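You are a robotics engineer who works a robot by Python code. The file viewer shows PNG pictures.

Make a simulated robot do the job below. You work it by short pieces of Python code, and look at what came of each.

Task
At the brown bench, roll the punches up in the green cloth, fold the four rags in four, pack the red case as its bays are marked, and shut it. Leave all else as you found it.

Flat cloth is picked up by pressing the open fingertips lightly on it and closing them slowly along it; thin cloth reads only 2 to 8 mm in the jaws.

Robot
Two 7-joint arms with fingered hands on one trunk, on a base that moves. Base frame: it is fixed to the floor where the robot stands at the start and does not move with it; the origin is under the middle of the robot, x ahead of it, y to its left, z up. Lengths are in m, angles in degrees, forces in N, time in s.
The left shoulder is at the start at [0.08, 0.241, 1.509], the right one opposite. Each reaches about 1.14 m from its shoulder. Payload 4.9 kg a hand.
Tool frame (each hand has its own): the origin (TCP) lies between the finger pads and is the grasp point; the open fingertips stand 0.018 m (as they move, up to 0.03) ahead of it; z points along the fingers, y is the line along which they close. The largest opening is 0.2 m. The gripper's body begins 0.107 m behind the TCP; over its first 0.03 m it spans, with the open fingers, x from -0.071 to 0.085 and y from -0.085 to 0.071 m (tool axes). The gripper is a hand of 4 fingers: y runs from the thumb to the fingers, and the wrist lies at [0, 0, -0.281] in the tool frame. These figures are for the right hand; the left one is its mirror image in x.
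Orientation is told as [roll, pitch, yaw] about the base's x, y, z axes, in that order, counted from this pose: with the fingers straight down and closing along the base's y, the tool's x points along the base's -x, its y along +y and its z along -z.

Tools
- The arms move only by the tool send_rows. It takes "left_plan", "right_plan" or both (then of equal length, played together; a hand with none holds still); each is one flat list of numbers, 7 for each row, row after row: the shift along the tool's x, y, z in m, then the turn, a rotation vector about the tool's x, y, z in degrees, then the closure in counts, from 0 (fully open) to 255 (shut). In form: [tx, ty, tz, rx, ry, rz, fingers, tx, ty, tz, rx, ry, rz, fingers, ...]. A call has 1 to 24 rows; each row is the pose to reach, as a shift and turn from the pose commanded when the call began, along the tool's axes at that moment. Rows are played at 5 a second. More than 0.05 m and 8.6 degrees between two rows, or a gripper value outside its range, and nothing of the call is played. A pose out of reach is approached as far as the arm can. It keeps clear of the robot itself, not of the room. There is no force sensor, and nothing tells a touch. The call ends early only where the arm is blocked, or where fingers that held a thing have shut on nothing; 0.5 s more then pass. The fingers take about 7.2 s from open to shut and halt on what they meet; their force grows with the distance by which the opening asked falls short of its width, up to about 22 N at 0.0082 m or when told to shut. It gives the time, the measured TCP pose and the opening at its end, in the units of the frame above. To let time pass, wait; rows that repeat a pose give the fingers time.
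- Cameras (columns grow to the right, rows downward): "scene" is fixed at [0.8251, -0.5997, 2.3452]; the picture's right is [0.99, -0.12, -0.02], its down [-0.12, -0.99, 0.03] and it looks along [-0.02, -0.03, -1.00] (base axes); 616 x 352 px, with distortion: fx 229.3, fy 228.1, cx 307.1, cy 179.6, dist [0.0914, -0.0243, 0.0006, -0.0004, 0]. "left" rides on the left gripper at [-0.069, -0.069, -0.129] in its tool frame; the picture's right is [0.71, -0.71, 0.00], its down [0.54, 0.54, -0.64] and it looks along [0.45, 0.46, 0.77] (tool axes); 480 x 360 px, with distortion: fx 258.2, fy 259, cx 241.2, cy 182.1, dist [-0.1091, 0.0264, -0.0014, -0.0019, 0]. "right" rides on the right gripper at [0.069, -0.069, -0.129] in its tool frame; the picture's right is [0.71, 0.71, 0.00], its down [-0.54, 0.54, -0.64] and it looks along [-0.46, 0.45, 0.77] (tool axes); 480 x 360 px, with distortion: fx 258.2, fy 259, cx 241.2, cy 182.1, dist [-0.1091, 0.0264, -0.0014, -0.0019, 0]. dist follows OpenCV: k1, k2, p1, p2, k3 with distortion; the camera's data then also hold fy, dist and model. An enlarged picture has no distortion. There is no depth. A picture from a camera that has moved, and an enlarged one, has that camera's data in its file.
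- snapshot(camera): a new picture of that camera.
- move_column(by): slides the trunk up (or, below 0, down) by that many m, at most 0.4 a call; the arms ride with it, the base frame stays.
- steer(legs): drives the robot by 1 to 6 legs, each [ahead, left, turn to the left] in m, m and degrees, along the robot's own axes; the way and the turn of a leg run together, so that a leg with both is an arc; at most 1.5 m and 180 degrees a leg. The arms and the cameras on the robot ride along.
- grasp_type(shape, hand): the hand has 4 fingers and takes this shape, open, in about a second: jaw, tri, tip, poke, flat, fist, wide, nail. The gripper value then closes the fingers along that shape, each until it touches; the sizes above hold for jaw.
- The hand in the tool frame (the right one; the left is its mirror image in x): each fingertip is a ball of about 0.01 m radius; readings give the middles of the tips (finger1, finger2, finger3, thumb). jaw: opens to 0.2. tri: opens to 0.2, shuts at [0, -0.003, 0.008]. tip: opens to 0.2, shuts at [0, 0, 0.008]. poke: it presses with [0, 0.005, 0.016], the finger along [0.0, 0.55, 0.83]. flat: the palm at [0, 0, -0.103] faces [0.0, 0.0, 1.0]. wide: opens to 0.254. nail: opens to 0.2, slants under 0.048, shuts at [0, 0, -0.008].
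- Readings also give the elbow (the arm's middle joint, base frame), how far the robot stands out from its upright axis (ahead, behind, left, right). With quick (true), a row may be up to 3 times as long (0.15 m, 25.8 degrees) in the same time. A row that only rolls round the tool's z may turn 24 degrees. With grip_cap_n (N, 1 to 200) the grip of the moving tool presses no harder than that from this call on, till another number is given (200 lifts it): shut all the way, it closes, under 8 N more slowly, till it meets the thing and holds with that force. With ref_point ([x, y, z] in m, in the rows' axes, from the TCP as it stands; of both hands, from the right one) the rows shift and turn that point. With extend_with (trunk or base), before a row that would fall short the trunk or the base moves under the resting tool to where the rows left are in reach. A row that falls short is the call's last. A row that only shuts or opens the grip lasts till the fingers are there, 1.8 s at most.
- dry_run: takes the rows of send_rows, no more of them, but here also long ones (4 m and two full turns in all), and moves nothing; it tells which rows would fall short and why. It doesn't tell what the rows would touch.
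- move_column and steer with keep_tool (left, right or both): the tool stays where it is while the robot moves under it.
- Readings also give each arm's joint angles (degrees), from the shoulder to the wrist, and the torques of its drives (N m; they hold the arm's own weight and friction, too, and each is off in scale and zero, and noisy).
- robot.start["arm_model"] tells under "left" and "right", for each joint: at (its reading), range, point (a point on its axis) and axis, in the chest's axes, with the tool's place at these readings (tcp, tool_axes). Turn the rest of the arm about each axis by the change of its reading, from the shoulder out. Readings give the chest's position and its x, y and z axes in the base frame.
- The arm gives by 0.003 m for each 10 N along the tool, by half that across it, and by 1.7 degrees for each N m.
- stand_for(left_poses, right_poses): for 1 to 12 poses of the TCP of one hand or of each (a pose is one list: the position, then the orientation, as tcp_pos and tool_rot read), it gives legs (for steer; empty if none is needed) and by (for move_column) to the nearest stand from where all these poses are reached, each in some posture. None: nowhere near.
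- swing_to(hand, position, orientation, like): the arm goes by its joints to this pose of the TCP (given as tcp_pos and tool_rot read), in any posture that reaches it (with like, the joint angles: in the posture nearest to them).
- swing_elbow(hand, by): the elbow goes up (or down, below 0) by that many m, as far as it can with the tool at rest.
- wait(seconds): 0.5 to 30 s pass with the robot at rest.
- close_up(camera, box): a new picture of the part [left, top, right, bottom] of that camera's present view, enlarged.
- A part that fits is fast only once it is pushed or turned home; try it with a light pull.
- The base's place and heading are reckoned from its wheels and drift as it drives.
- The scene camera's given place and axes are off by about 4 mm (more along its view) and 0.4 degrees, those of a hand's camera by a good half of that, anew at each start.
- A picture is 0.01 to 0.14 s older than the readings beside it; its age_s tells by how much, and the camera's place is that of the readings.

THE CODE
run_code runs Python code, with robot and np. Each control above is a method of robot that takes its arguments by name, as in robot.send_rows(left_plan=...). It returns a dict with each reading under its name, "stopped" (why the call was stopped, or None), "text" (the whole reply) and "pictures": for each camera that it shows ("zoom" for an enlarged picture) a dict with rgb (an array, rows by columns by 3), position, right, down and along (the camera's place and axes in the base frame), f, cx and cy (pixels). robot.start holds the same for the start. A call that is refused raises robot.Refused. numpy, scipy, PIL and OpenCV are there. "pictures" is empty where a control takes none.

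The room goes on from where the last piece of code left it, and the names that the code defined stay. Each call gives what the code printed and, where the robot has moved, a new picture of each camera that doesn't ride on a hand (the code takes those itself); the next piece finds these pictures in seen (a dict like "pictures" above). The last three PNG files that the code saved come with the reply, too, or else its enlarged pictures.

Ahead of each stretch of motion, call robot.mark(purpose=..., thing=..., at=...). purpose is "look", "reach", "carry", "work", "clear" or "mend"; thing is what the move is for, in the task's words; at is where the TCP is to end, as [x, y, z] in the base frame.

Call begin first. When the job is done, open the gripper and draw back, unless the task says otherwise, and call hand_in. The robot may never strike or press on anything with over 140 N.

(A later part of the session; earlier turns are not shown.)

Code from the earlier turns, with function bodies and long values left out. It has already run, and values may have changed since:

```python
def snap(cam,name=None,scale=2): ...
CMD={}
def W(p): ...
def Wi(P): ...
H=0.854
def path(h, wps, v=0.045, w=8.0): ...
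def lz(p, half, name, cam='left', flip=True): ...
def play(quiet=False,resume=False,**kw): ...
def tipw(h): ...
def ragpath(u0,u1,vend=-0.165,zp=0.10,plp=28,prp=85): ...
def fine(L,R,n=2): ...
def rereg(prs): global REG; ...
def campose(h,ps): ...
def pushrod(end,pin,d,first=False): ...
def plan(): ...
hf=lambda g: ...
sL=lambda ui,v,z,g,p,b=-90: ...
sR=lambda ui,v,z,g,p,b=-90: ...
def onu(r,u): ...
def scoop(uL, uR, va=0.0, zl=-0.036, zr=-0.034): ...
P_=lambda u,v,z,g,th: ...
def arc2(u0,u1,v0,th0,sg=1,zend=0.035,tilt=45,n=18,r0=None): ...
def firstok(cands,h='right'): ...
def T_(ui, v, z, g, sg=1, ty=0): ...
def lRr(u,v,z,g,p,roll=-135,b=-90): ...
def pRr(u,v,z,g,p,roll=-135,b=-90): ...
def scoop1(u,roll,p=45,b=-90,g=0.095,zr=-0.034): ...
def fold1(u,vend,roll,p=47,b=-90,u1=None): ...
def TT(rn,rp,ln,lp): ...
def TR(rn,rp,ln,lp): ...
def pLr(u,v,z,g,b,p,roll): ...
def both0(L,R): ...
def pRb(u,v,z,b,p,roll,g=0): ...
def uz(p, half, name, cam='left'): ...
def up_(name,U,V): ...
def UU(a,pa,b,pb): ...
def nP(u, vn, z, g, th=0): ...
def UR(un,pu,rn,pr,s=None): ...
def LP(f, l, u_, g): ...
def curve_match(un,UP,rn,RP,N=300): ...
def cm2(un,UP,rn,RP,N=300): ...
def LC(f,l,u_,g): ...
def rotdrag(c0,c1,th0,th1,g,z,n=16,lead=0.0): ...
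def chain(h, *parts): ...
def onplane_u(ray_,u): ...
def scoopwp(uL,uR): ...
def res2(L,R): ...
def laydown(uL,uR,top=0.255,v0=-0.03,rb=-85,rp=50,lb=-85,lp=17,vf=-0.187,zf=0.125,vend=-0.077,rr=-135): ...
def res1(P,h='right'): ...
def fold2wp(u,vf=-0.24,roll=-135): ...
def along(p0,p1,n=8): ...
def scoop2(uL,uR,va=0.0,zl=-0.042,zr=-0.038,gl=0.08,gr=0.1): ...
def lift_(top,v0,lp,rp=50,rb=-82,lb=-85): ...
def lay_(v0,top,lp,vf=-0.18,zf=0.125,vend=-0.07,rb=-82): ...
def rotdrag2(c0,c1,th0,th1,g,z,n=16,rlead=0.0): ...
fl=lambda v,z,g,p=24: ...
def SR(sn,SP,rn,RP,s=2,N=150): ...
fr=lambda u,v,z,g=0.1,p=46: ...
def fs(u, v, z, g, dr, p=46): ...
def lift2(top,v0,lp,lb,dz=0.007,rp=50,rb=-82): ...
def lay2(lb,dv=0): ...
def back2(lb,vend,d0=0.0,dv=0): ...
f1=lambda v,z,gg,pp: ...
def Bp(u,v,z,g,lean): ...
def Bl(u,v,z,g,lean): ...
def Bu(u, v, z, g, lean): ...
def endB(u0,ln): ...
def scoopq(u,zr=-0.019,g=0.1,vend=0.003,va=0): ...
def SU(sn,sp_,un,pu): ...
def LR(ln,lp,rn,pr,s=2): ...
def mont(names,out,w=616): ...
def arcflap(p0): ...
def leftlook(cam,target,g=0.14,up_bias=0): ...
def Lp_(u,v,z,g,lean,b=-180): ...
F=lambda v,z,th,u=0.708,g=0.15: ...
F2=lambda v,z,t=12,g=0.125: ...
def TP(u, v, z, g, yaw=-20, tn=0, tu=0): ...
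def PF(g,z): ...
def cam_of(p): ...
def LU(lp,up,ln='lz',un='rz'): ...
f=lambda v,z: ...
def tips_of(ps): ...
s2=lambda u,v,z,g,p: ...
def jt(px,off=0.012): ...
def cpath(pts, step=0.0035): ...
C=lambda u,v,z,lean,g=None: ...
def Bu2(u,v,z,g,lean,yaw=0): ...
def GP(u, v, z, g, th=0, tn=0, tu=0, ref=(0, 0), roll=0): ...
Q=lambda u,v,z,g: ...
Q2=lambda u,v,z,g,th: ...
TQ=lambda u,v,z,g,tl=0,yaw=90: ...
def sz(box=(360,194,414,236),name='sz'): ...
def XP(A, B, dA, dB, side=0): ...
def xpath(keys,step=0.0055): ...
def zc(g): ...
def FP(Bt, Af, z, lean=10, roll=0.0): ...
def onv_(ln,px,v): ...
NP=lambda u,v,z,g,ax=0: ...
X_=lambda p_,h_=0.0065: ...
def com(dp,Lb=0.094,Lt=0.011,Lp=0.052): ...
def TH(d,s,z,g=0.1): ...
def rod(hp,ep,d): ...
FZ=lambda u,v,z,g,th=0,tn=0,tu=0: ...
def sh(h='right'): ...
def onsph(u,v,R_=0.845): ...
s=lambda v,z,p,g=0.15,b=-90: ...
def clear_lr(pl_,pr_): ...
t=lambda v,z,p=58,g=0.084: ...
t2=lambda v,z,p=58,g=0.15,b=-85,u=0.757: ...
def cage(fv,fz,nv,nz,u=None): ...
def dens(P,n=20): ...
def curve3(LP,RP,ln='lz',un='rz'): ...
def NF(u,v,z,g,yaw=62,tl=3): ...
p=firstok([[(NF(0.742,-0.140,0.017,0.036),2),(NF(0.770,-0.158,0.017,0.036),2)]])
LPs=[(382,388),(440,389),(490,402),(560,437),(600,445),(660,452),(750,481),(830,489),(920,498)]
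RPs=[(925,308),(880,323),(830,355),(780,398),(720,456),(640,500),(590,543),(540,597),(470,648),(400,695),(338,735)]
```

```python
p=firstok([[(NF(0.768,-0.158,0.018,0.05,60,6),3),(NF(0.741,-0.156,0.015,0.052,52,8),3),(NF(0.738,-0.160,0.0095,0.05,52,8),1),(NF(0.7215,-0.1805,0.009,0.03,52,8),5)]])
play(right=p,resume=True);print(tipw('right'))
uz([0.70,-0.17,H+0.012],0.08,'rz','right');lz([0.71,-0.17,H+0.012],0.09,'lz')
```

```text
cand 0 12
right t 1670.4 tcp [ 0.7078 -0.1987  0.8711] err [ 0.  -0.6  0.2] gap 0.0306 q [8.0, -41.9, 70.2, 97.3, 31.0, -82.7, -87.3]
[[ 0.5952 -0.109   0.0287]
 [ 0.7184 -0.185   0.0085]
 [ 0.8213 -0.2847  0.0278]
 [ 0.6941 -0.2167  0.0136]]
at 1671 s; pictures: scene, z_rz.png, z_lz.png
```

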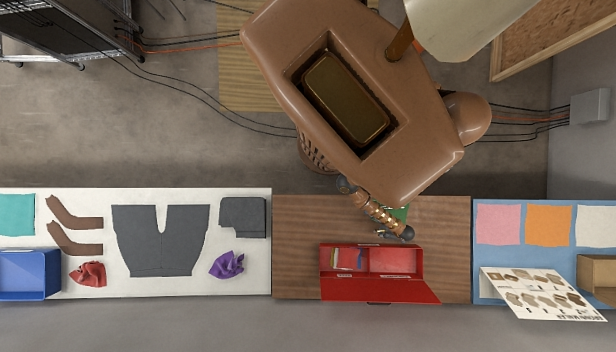

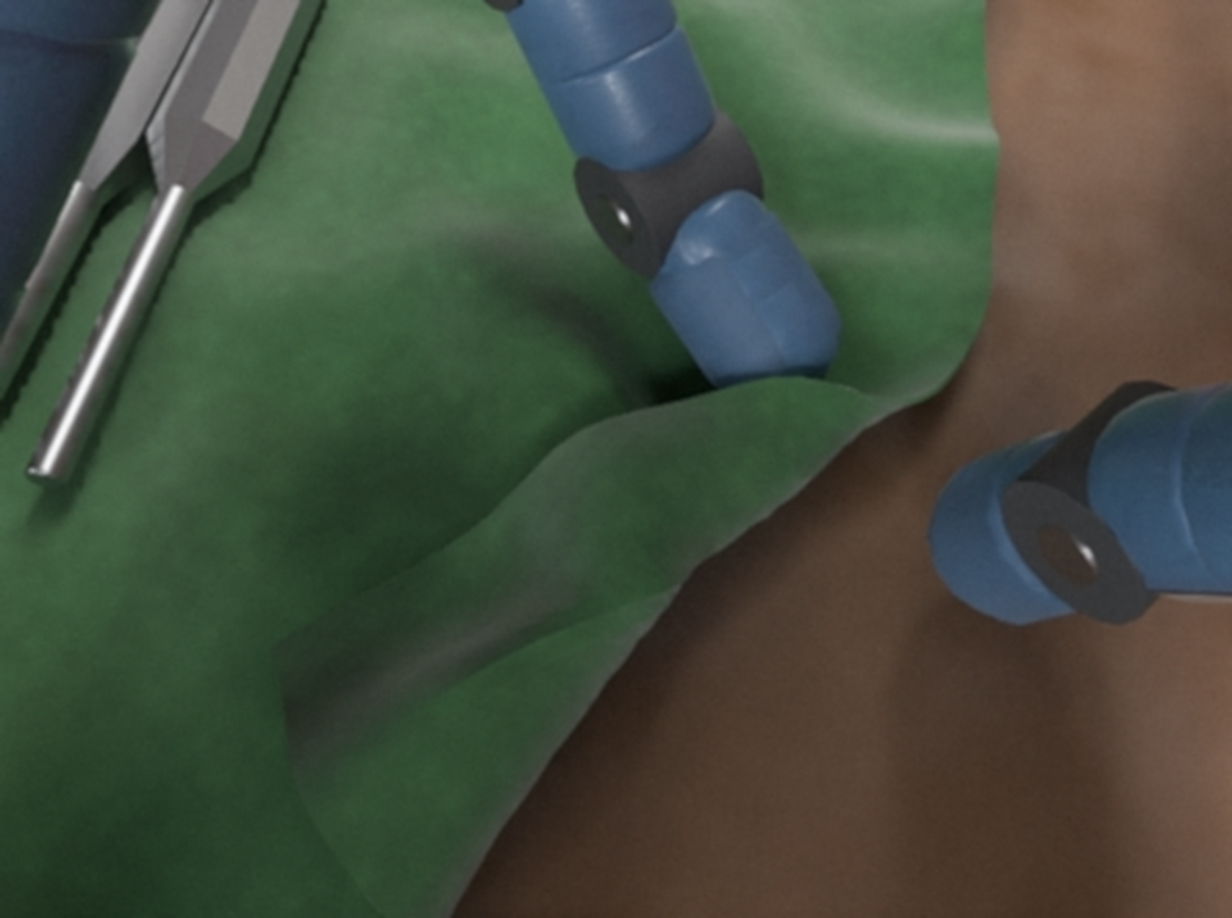

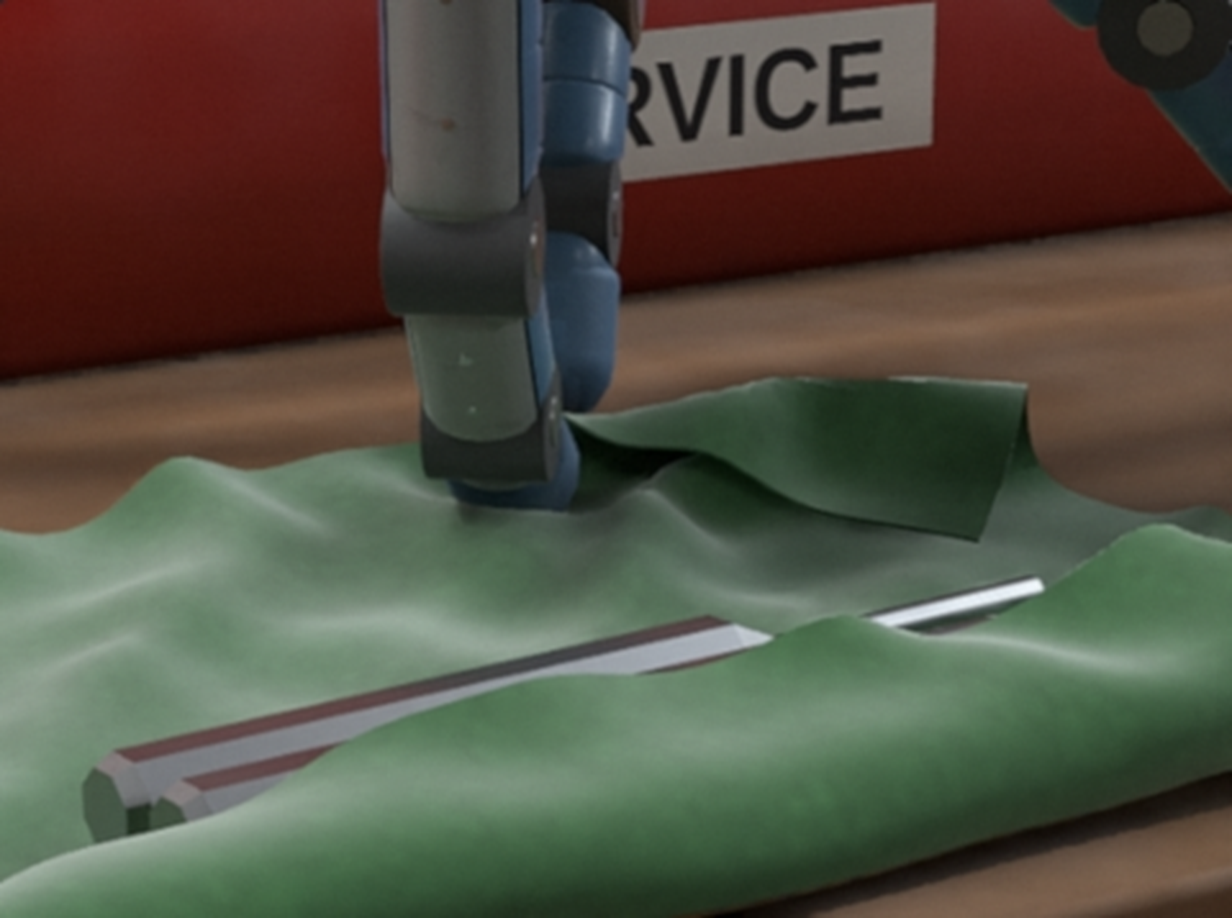

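```python
play(right=path('right',[(TP(0.707,-0.1995,0.0068,0.026,52,0,1),2)]),resume=True,quiet=True)
play(right=[TP(0.707,-0.1995,0.0068,0.0,52,0,1)],grip_cap_n=20,resume=True);print(tipw('right'))
p=firstok([[(TP(0.707,-0.197,0.018,0.0,56,0,-3),2),(TP(0.704,-0.19,0.04,0.0,70,0,-8),3)]])
play(right=p,resume=True)
uz([0.69,-0.17,H+0.02],0.10,'rz','right');lz([0.72,-0.16,H+0.02],0.12,'lz')
```

```text
right t 1673.7 tcp [ 0.7078 -0.1994  0.8721] err [ 0.7 -0.1  3.3] gap 0.0 q [7.5, -42.2, 74.1, 94.0, 39.9, -82.0, -92.8]
[[ 0.6024 -0.1179  0.0195]
 [ 0.7113 -0.1954  0.0078]
 [ 0.8123 -0.28    0.0203]
 [ 0.7031 -0.2067  0.0089]]
cand 0 5
right t 1675.4 tcp [ 0.7035 -0.1913  0.902 ] err [-0.1 -0.3  0.1] gap 0.0 q [5.0, -47.8, 75.8, 93.2, 54.0, -84.4, -111.8]
at 1675 s; pictures: scene, z_rz.png, z_lz.png
```

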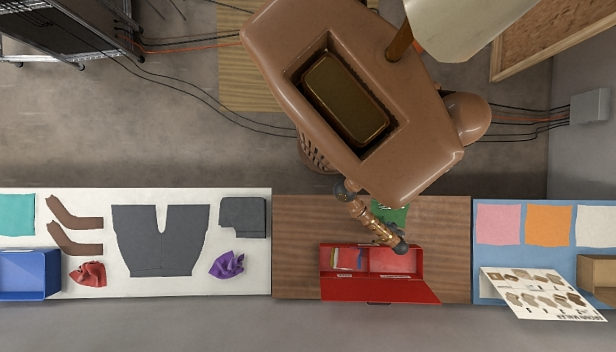

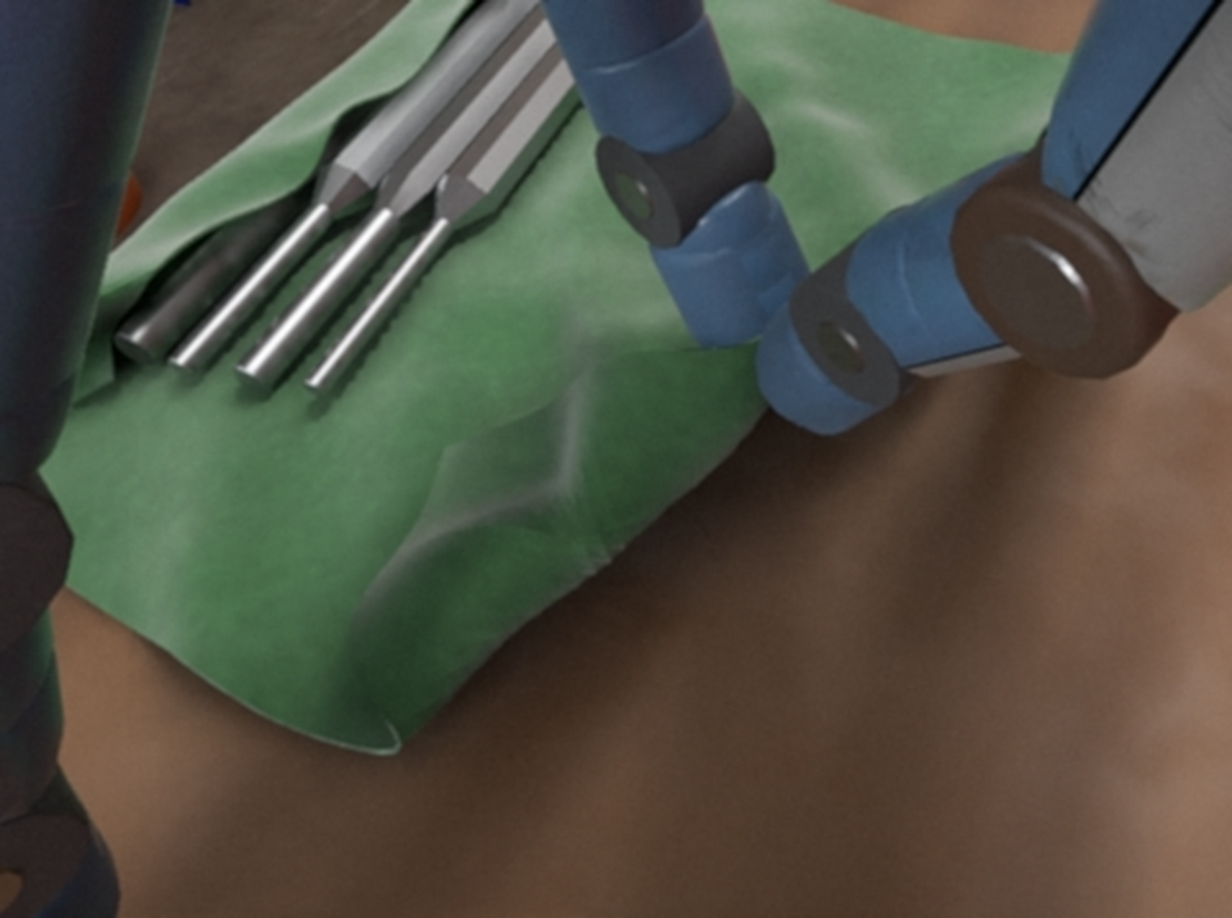

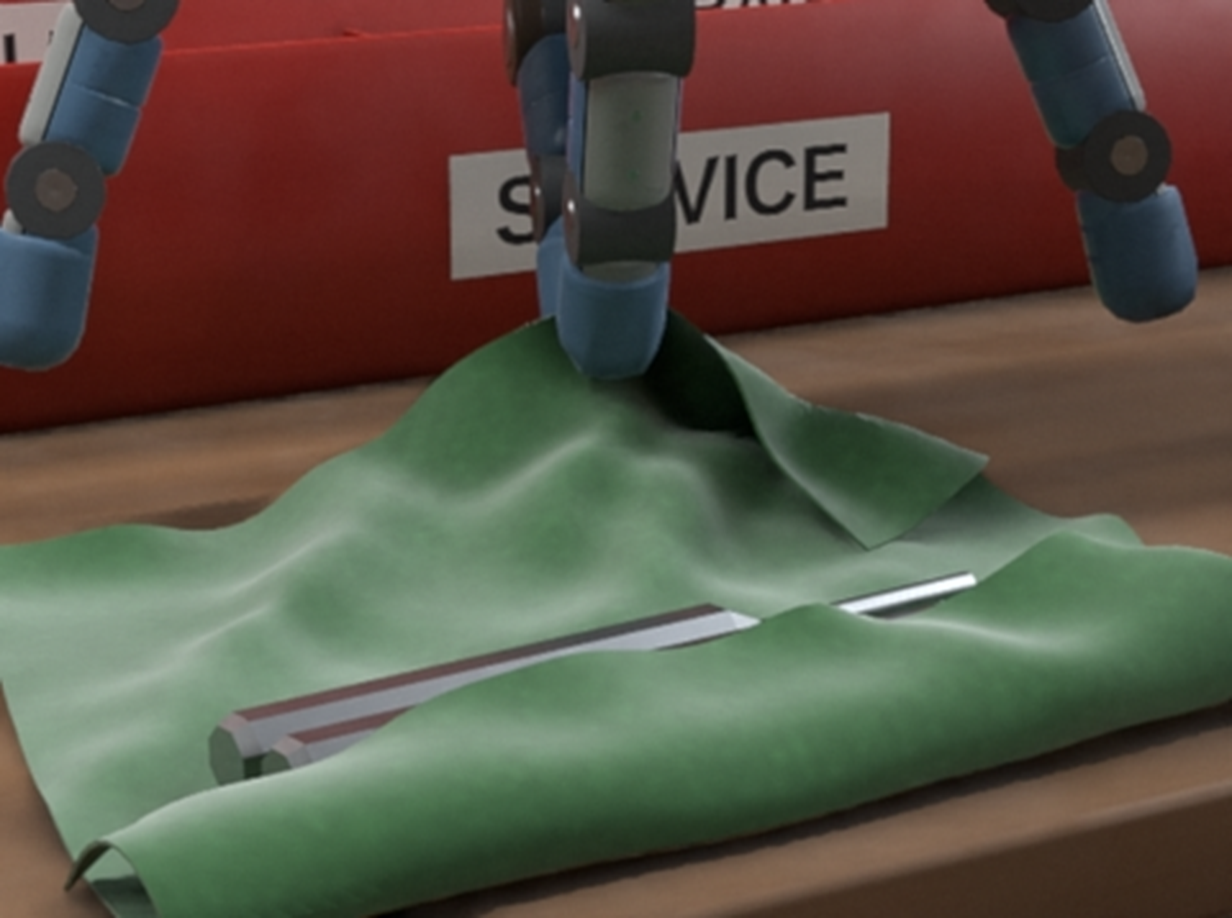

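```python
robot.mark(purpose='work',thing='green cloth: far flap over the punches',at=W([0.69,0.015,H+0.04]).tolist())
p=firstok([[(TP(0.703,-0.194,0.045,0.0,95,0,-15),4),(TP(0.702,-0.195,0.048,0.0,118,8,-20),4)],[(TP(0.703,-0.194,0.045,0.0,95,0,-15),4),(TP(0.702,-0.195,0.048,0.0,110,8,-18),3)]])
print(tips_of(p[-1]).round(3),[ (Wi(p[-1][0]+p[-1][1]@np.array([s_*0.143,0,-0.012]))-[0,0,H]).round(3) for s_ in (1,-1)], Wi(p[-1][0]-0.281*p[-1][1][:,2])-[0,0,H], cam_of(p[-1]))
```

```text
cand 0 8
[[ 0.693 -0.199  0.047]
 [ 0.698 -0.187  0.051]
 [ 0.711 -0.191  0.049]
 [ 0.706 -0.203  0.045]] [array([ 0.574, -0.263,  0.048]), array([ 0.831, -0.142,  0.085])] [ 0.7124 -0.3003  0.3169] (array([ 0.676, -0.331,  0.143]), array([ 0.19,  0.85, -0.5 ]))
at 1675 s; pictures: scene
```

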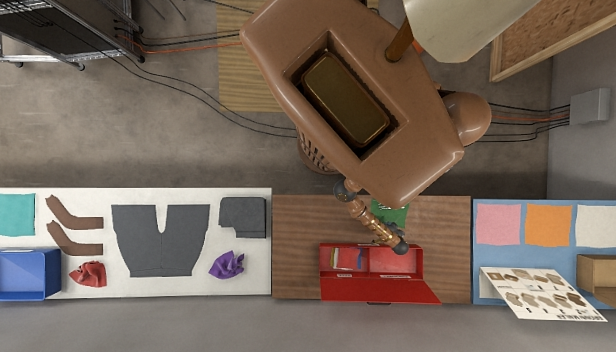

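```python
p=firstok([[(TP(0.703,-0.194,0.045,0.0,95,-4,-15),4),(TP(0.702,-0.195,0.048,0.0,118,-10,-20),4)],[(TP(0.703,-0.194,0.045,0.0,95,-4,-15),4),(TP(0.702,-0.195,0.048,0.0,110,-8,-18),3)]])
sp_=[(Wi(p[-1][0]+p[-1][1]@np.array([s_*0.143,0,-0.012]))-[0,0,H]).round(3) for s_ in (1,-1)];print(sp_,cam_of(p[-1]))
assert cam_of(p[-1])[0][2]>0.135 and sp_[0][1]>-0.275 and sp_[1][2]>0.03
play(right=p,resume=True)
uz([0.69,-0.17,H+0.02],0.10,'rz','right');lz([0.72,-0.16,H+0.02],0.12,'lz')
```

```text
cand 0 8
[array([ 0.588, -0.273,  0.09 ]), array([ 0.829, -0.126,  0.043])] (array([ 0.717, -0.317,  0.162]), array([-0.05,  0.78, -0.63]))
right t 1677.4 tcp [ 0.7054 -0.1975  0.9088] err [ 0.8 -0.8 -0.6] gap 0.0 q [-15.5, -58.2, 70.9, 83.6, 60.9, -92.6, -147.8]
at 1678 s; pictures: scene, z_rz.png, z_lz.png
```

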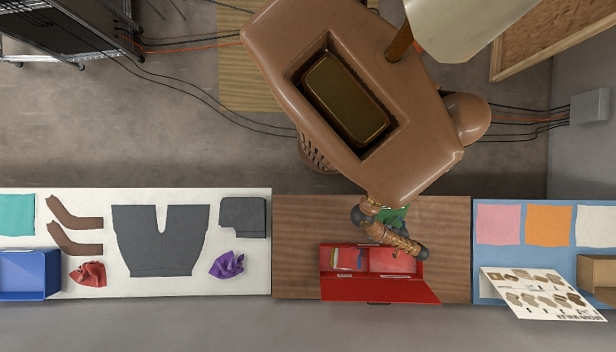

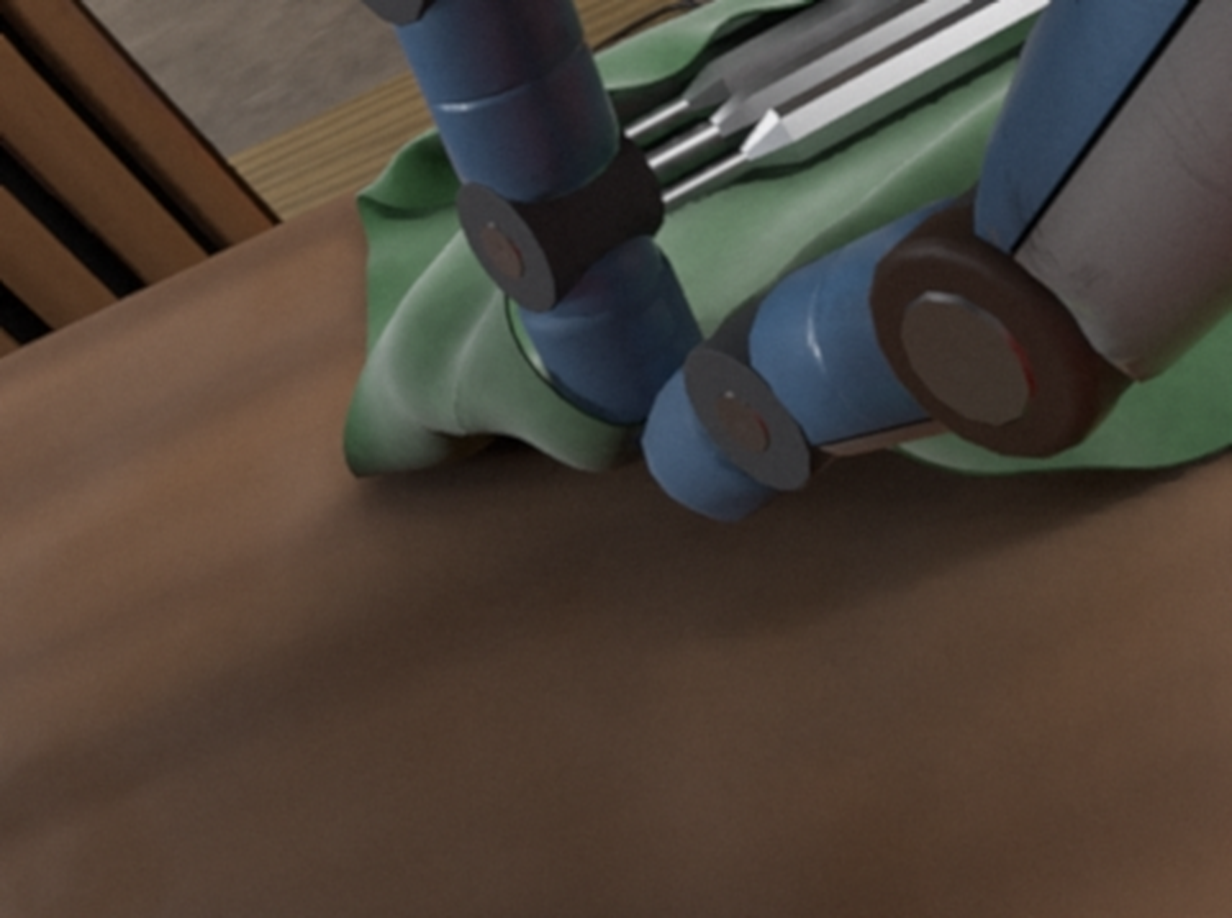

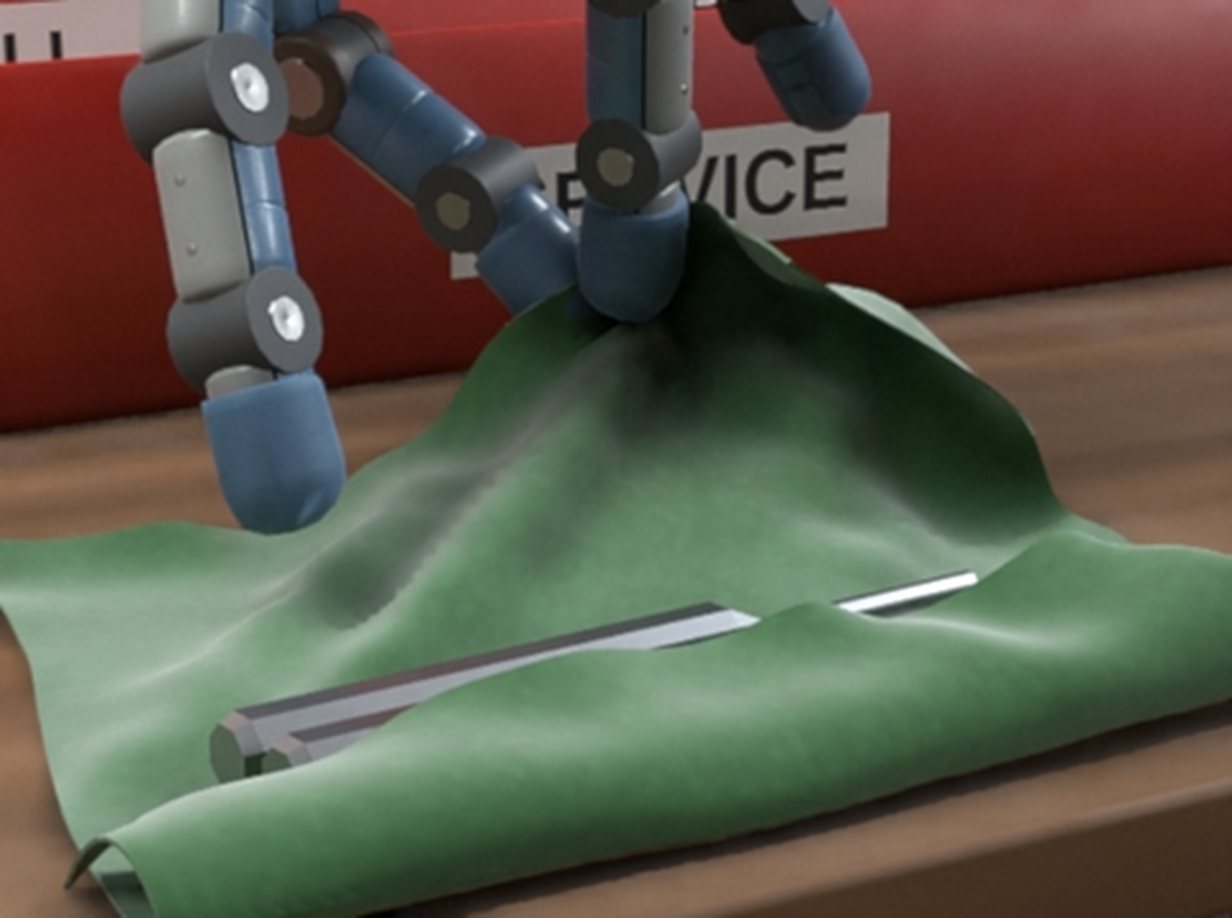

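```python
p=firstok([[(TP(0.701,-0.168,0.07,0.0,118,-10,-20),2),(TP(0.699,-0.13,0.084,0.0,118,-10,-18),3),(TP(0.696,-0.085,0.086,0.0,116,-10,-14),3),(TP(0.693,-0.045,0.076,0.0,114,-10,-8),3)]])
play(right=p,resume=True)
uz([0.71,-0.09,H+0.03],0.14,'rz','right');lz([0.74,-0.09,H+0.03],0.15,'lz');snap('right','r')
```

```text
cand 0 11
right t 1680.5 tcp [ 0.695  -0.0454  0.9375] err [ 0.3 -0.  -0.3] gap 0.0 q [8.0, -54.3, 56.1, 117.5, 42.8, -94.9, -128.5]
at 1681 s; pictures: scene, z_rz.png, z_lz.png, s_r.png
```

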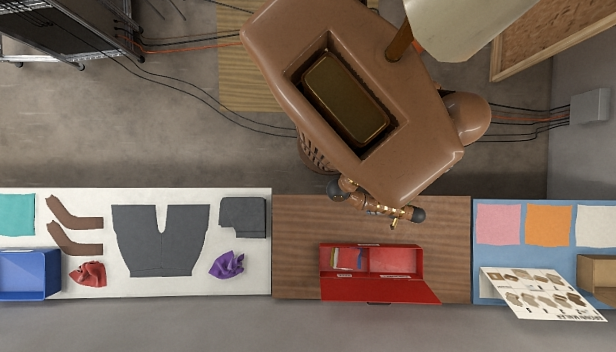

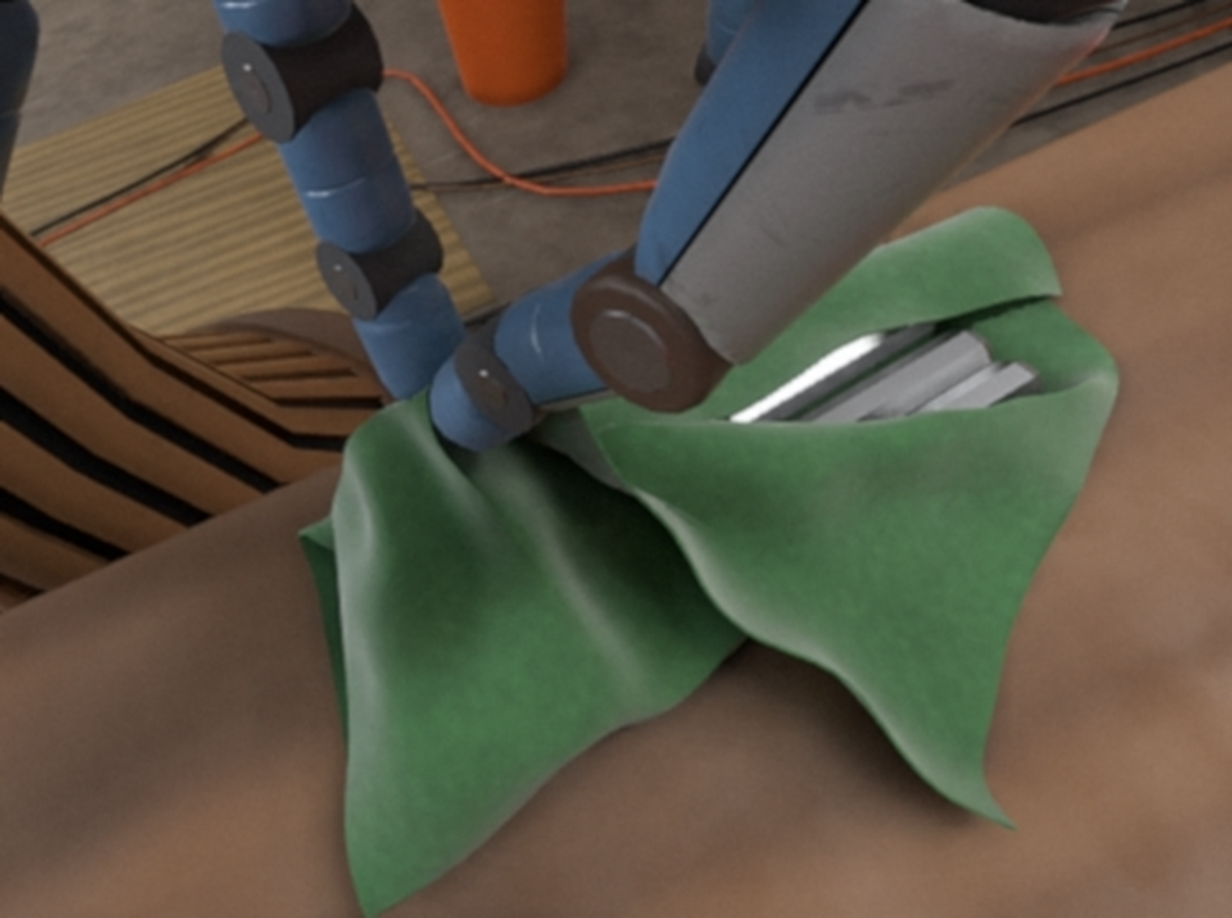

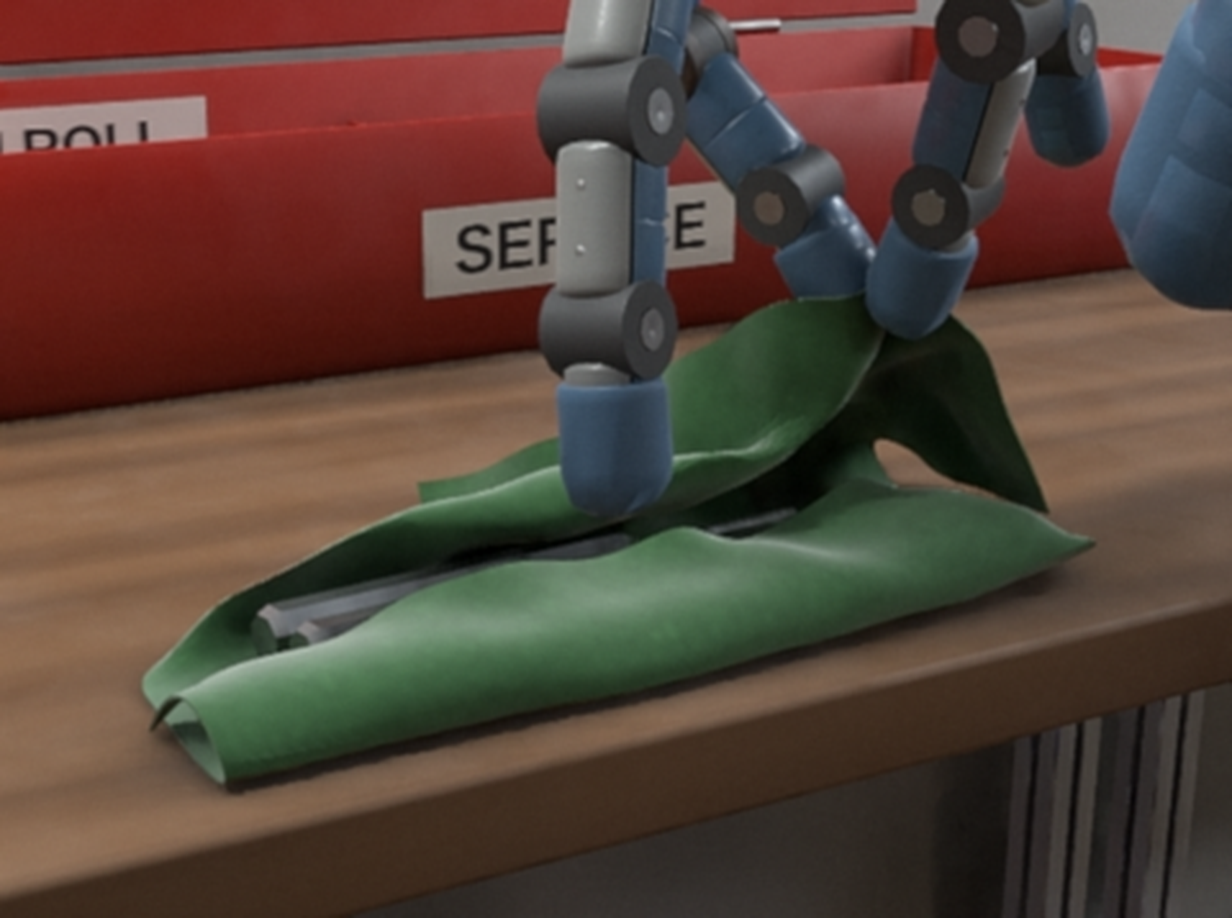

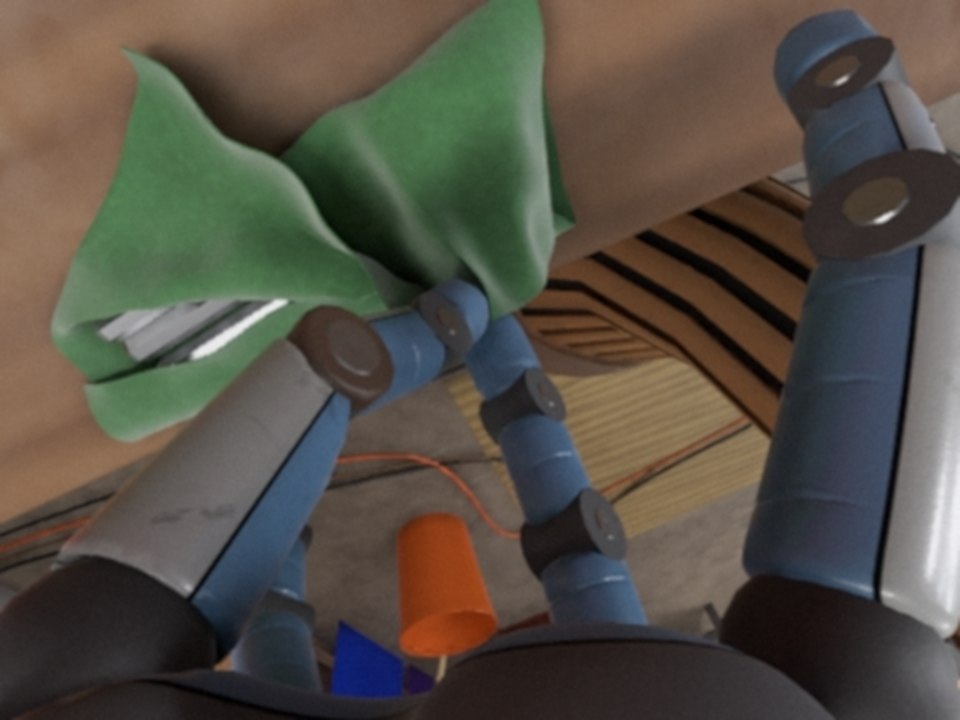

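```python
p=firstok([[(TP(0.686,-0.02,0.072,0.0,108,-13,2),3),(TP(0.683,-0.002,0.06,0.0,100,-15,14),3)]])
print([(Wi(p[-1][0]+p[-1][1]@np.array([s_*0.143,0,-0.012]))-[0,0,H]).round(3) for s_ in (1,-1)])
play(right=p,resume=True)
uz([0.68,-0.05,H+0.03],0.12,'rz','right');lz([0.72,-0.05,H+0.03],0.14,'lz')
```

```text
cand 0 6
[array([ 0.55 , -0.012,  0.115]), array([0.825, 0.019, 0.043])]
right t 1682.3 tcp [ 0.6854 -0.0002  0.9213] err [ 0.7 -0.4 -0.2] gap 0.0 q [13.4, -55.1, 36.6, 127.2, 13.4, -92.3, -97.1]
at 1682 s; pictures: scene, z_rz.png, z_lz.png
```

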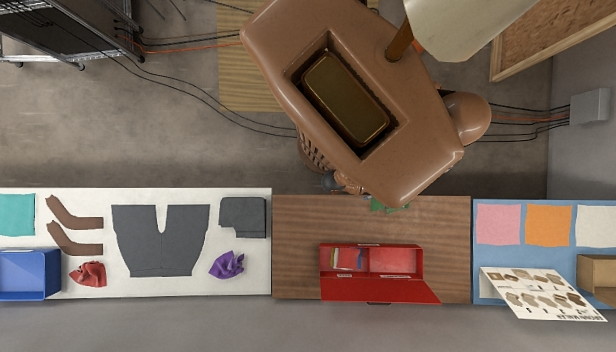

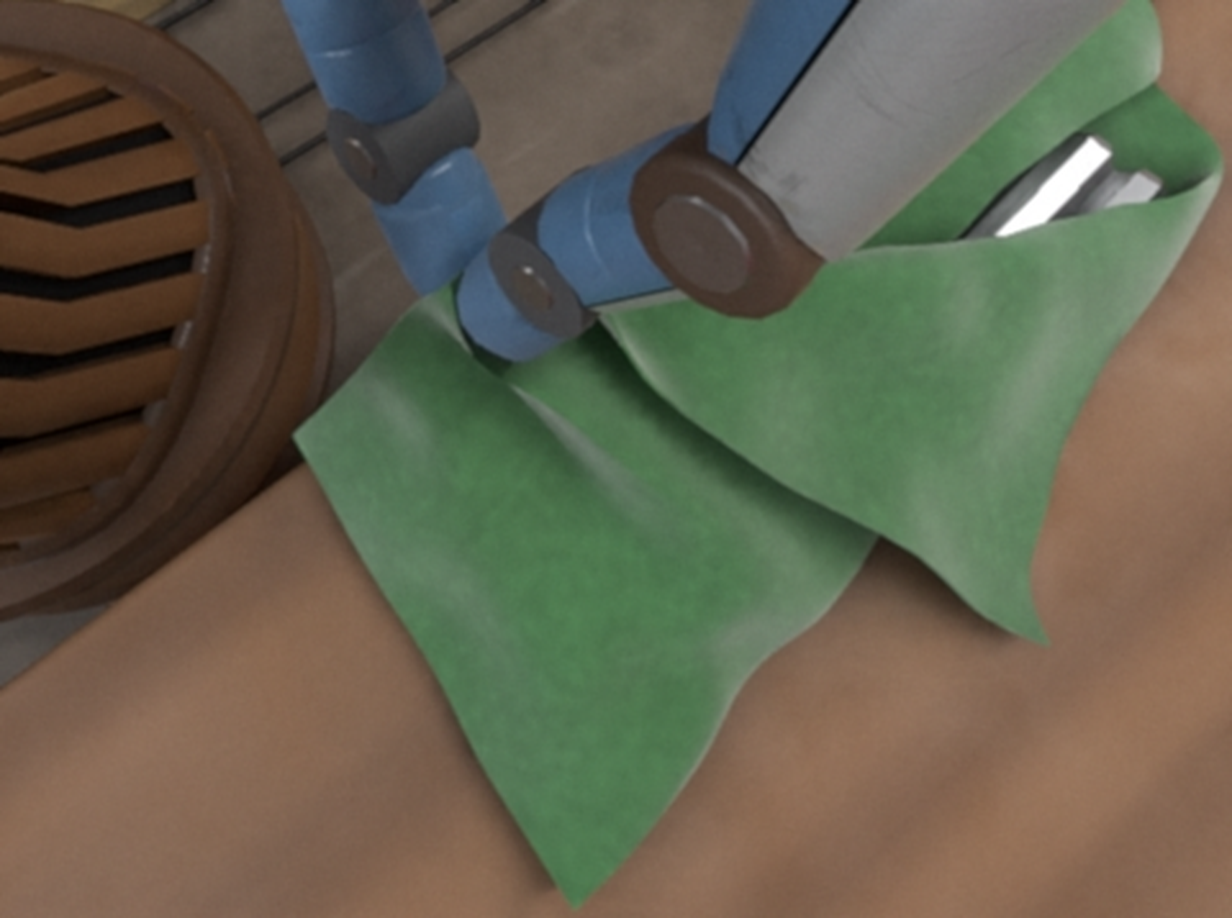

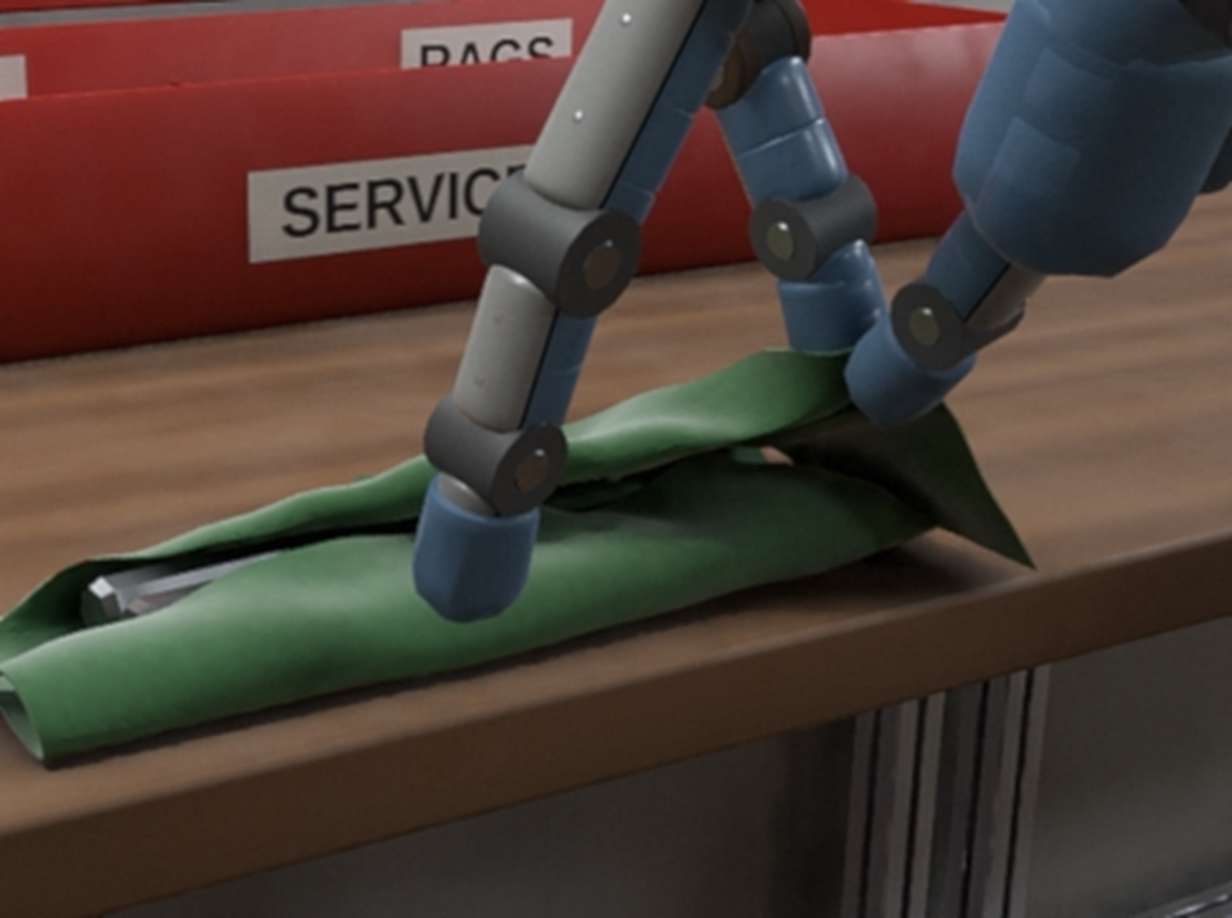

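```python
p=firstok([[(TP(0.688,0.010,0.04,0.0,96,-8,28),3),(TP(0.692,0.016,0.022,0.0,94,-3,42),3)]])
print([(Wi(p[-1][0]+p[-1][1]@np.array([s_*0.143,0,-0.012]))-[0,0,H]).round(3) for s_ in (1,-1)], clear_lr(CMD['left'],p))
play(right=p,resume=True)
uz([0.73,-0.06,H+0.02],0.14,'rz0','right');lz([0.74,-0.05,H+0.02],0.14,'lz0')
```

```text
cand 0 6
[array([0.549, 0.024, 0.042]), array([0.835, 0.034, 0.031])] 0.11070260385145277
right t 1684.1 tcp [0.6923 0.021  0.8813] err [ 0.2 -0.4 -0.6] gap 0.0 q [9.4, -55.7, 13.2, 120.7, -27.6, -85.4, -62.3]
at 1684 s; pictures: scene, z_rz0.png, z_lz0.png
```

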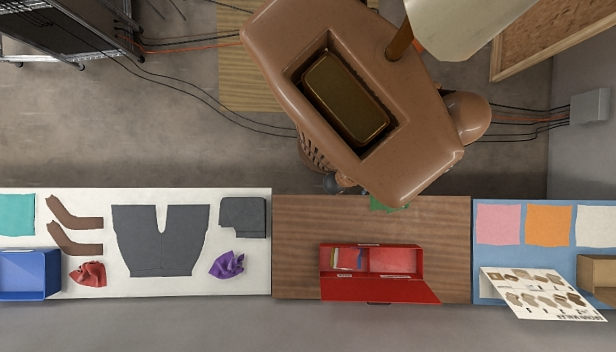

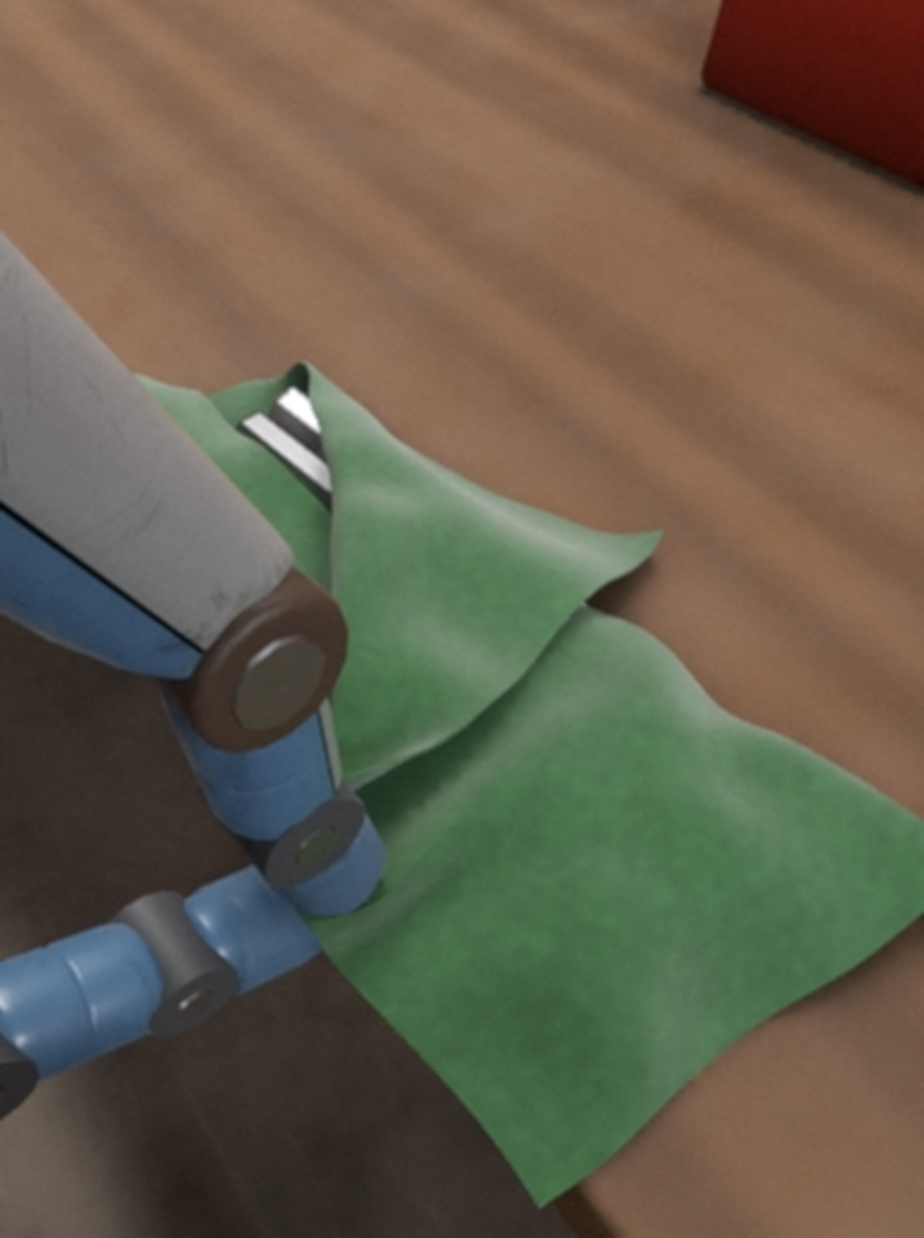

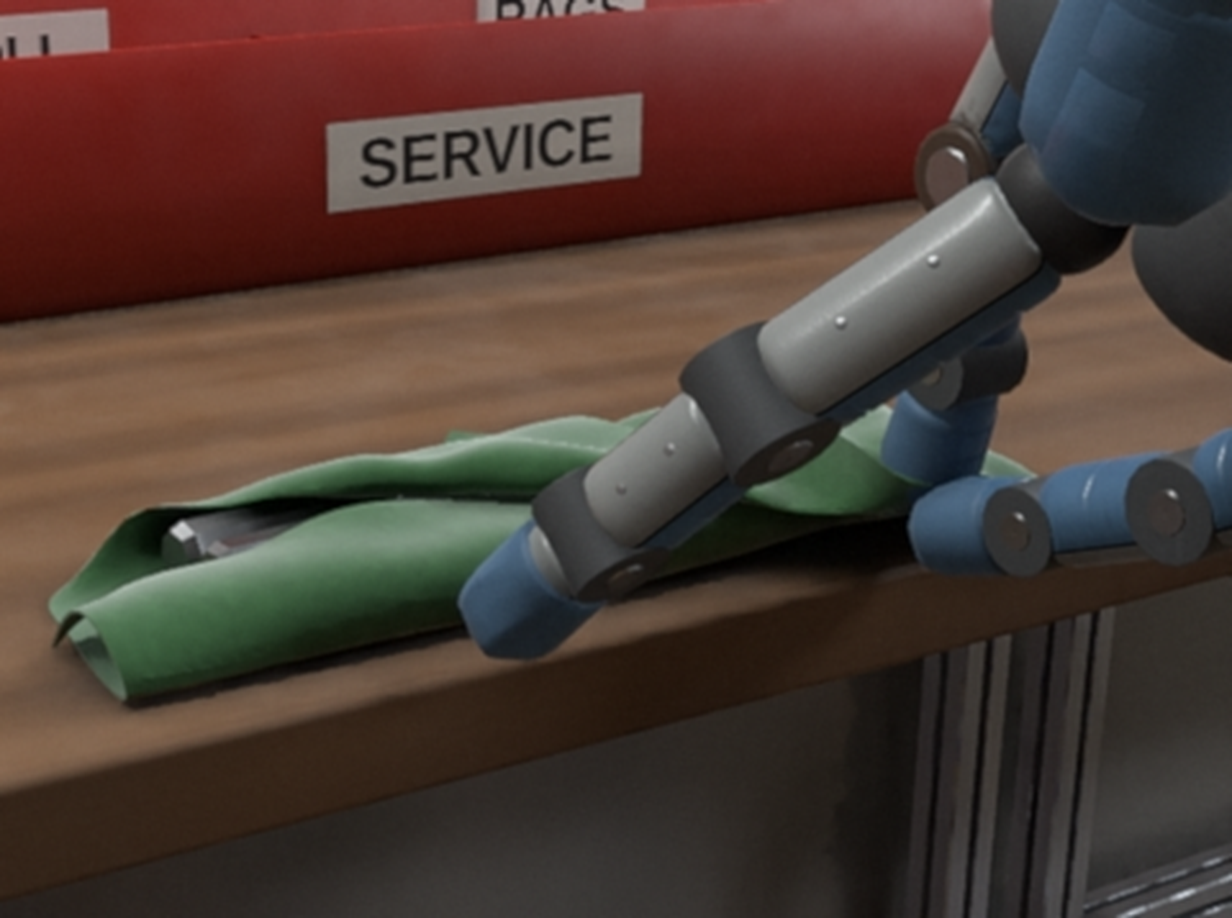

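```python
robot.mark(purpose='clear',thing='green cloth',at=W([0.76,-0.06,H+0.09]).tolist())
play(right=[TP(0.692,0.016,0.021,0.028,94,-3,42)],resume=True,quiet=True)
p=firstok([[(TP(0.692,0.045,0.022,0.04,94,-3,42),2),(TP(0.71,0.04,0.075,0.045,85,0,28),2),(TP(0.765,-0.07,0.09,0.05,65,0,5),5)]])
play(right=p,resume=True)
uz([0.765,-0.07,H+0.02],0.13,'rz','right');lz([0.76,-0.06,H+0.02],0.14,'lz');snap('right','r')
```

```text
cand 0 9
right t 1687.5 tcp [ 0.7655 -0.0694  0.9516] err [ 0.2 -0.  -0.4] gap 0.0498 q [9.0, -49.9, 58.2, 120.5, 35.5, -89.9, -78.9]
at 1687 s; pictures: scene, z_rz.png, z_lz.png, s_r.png
```

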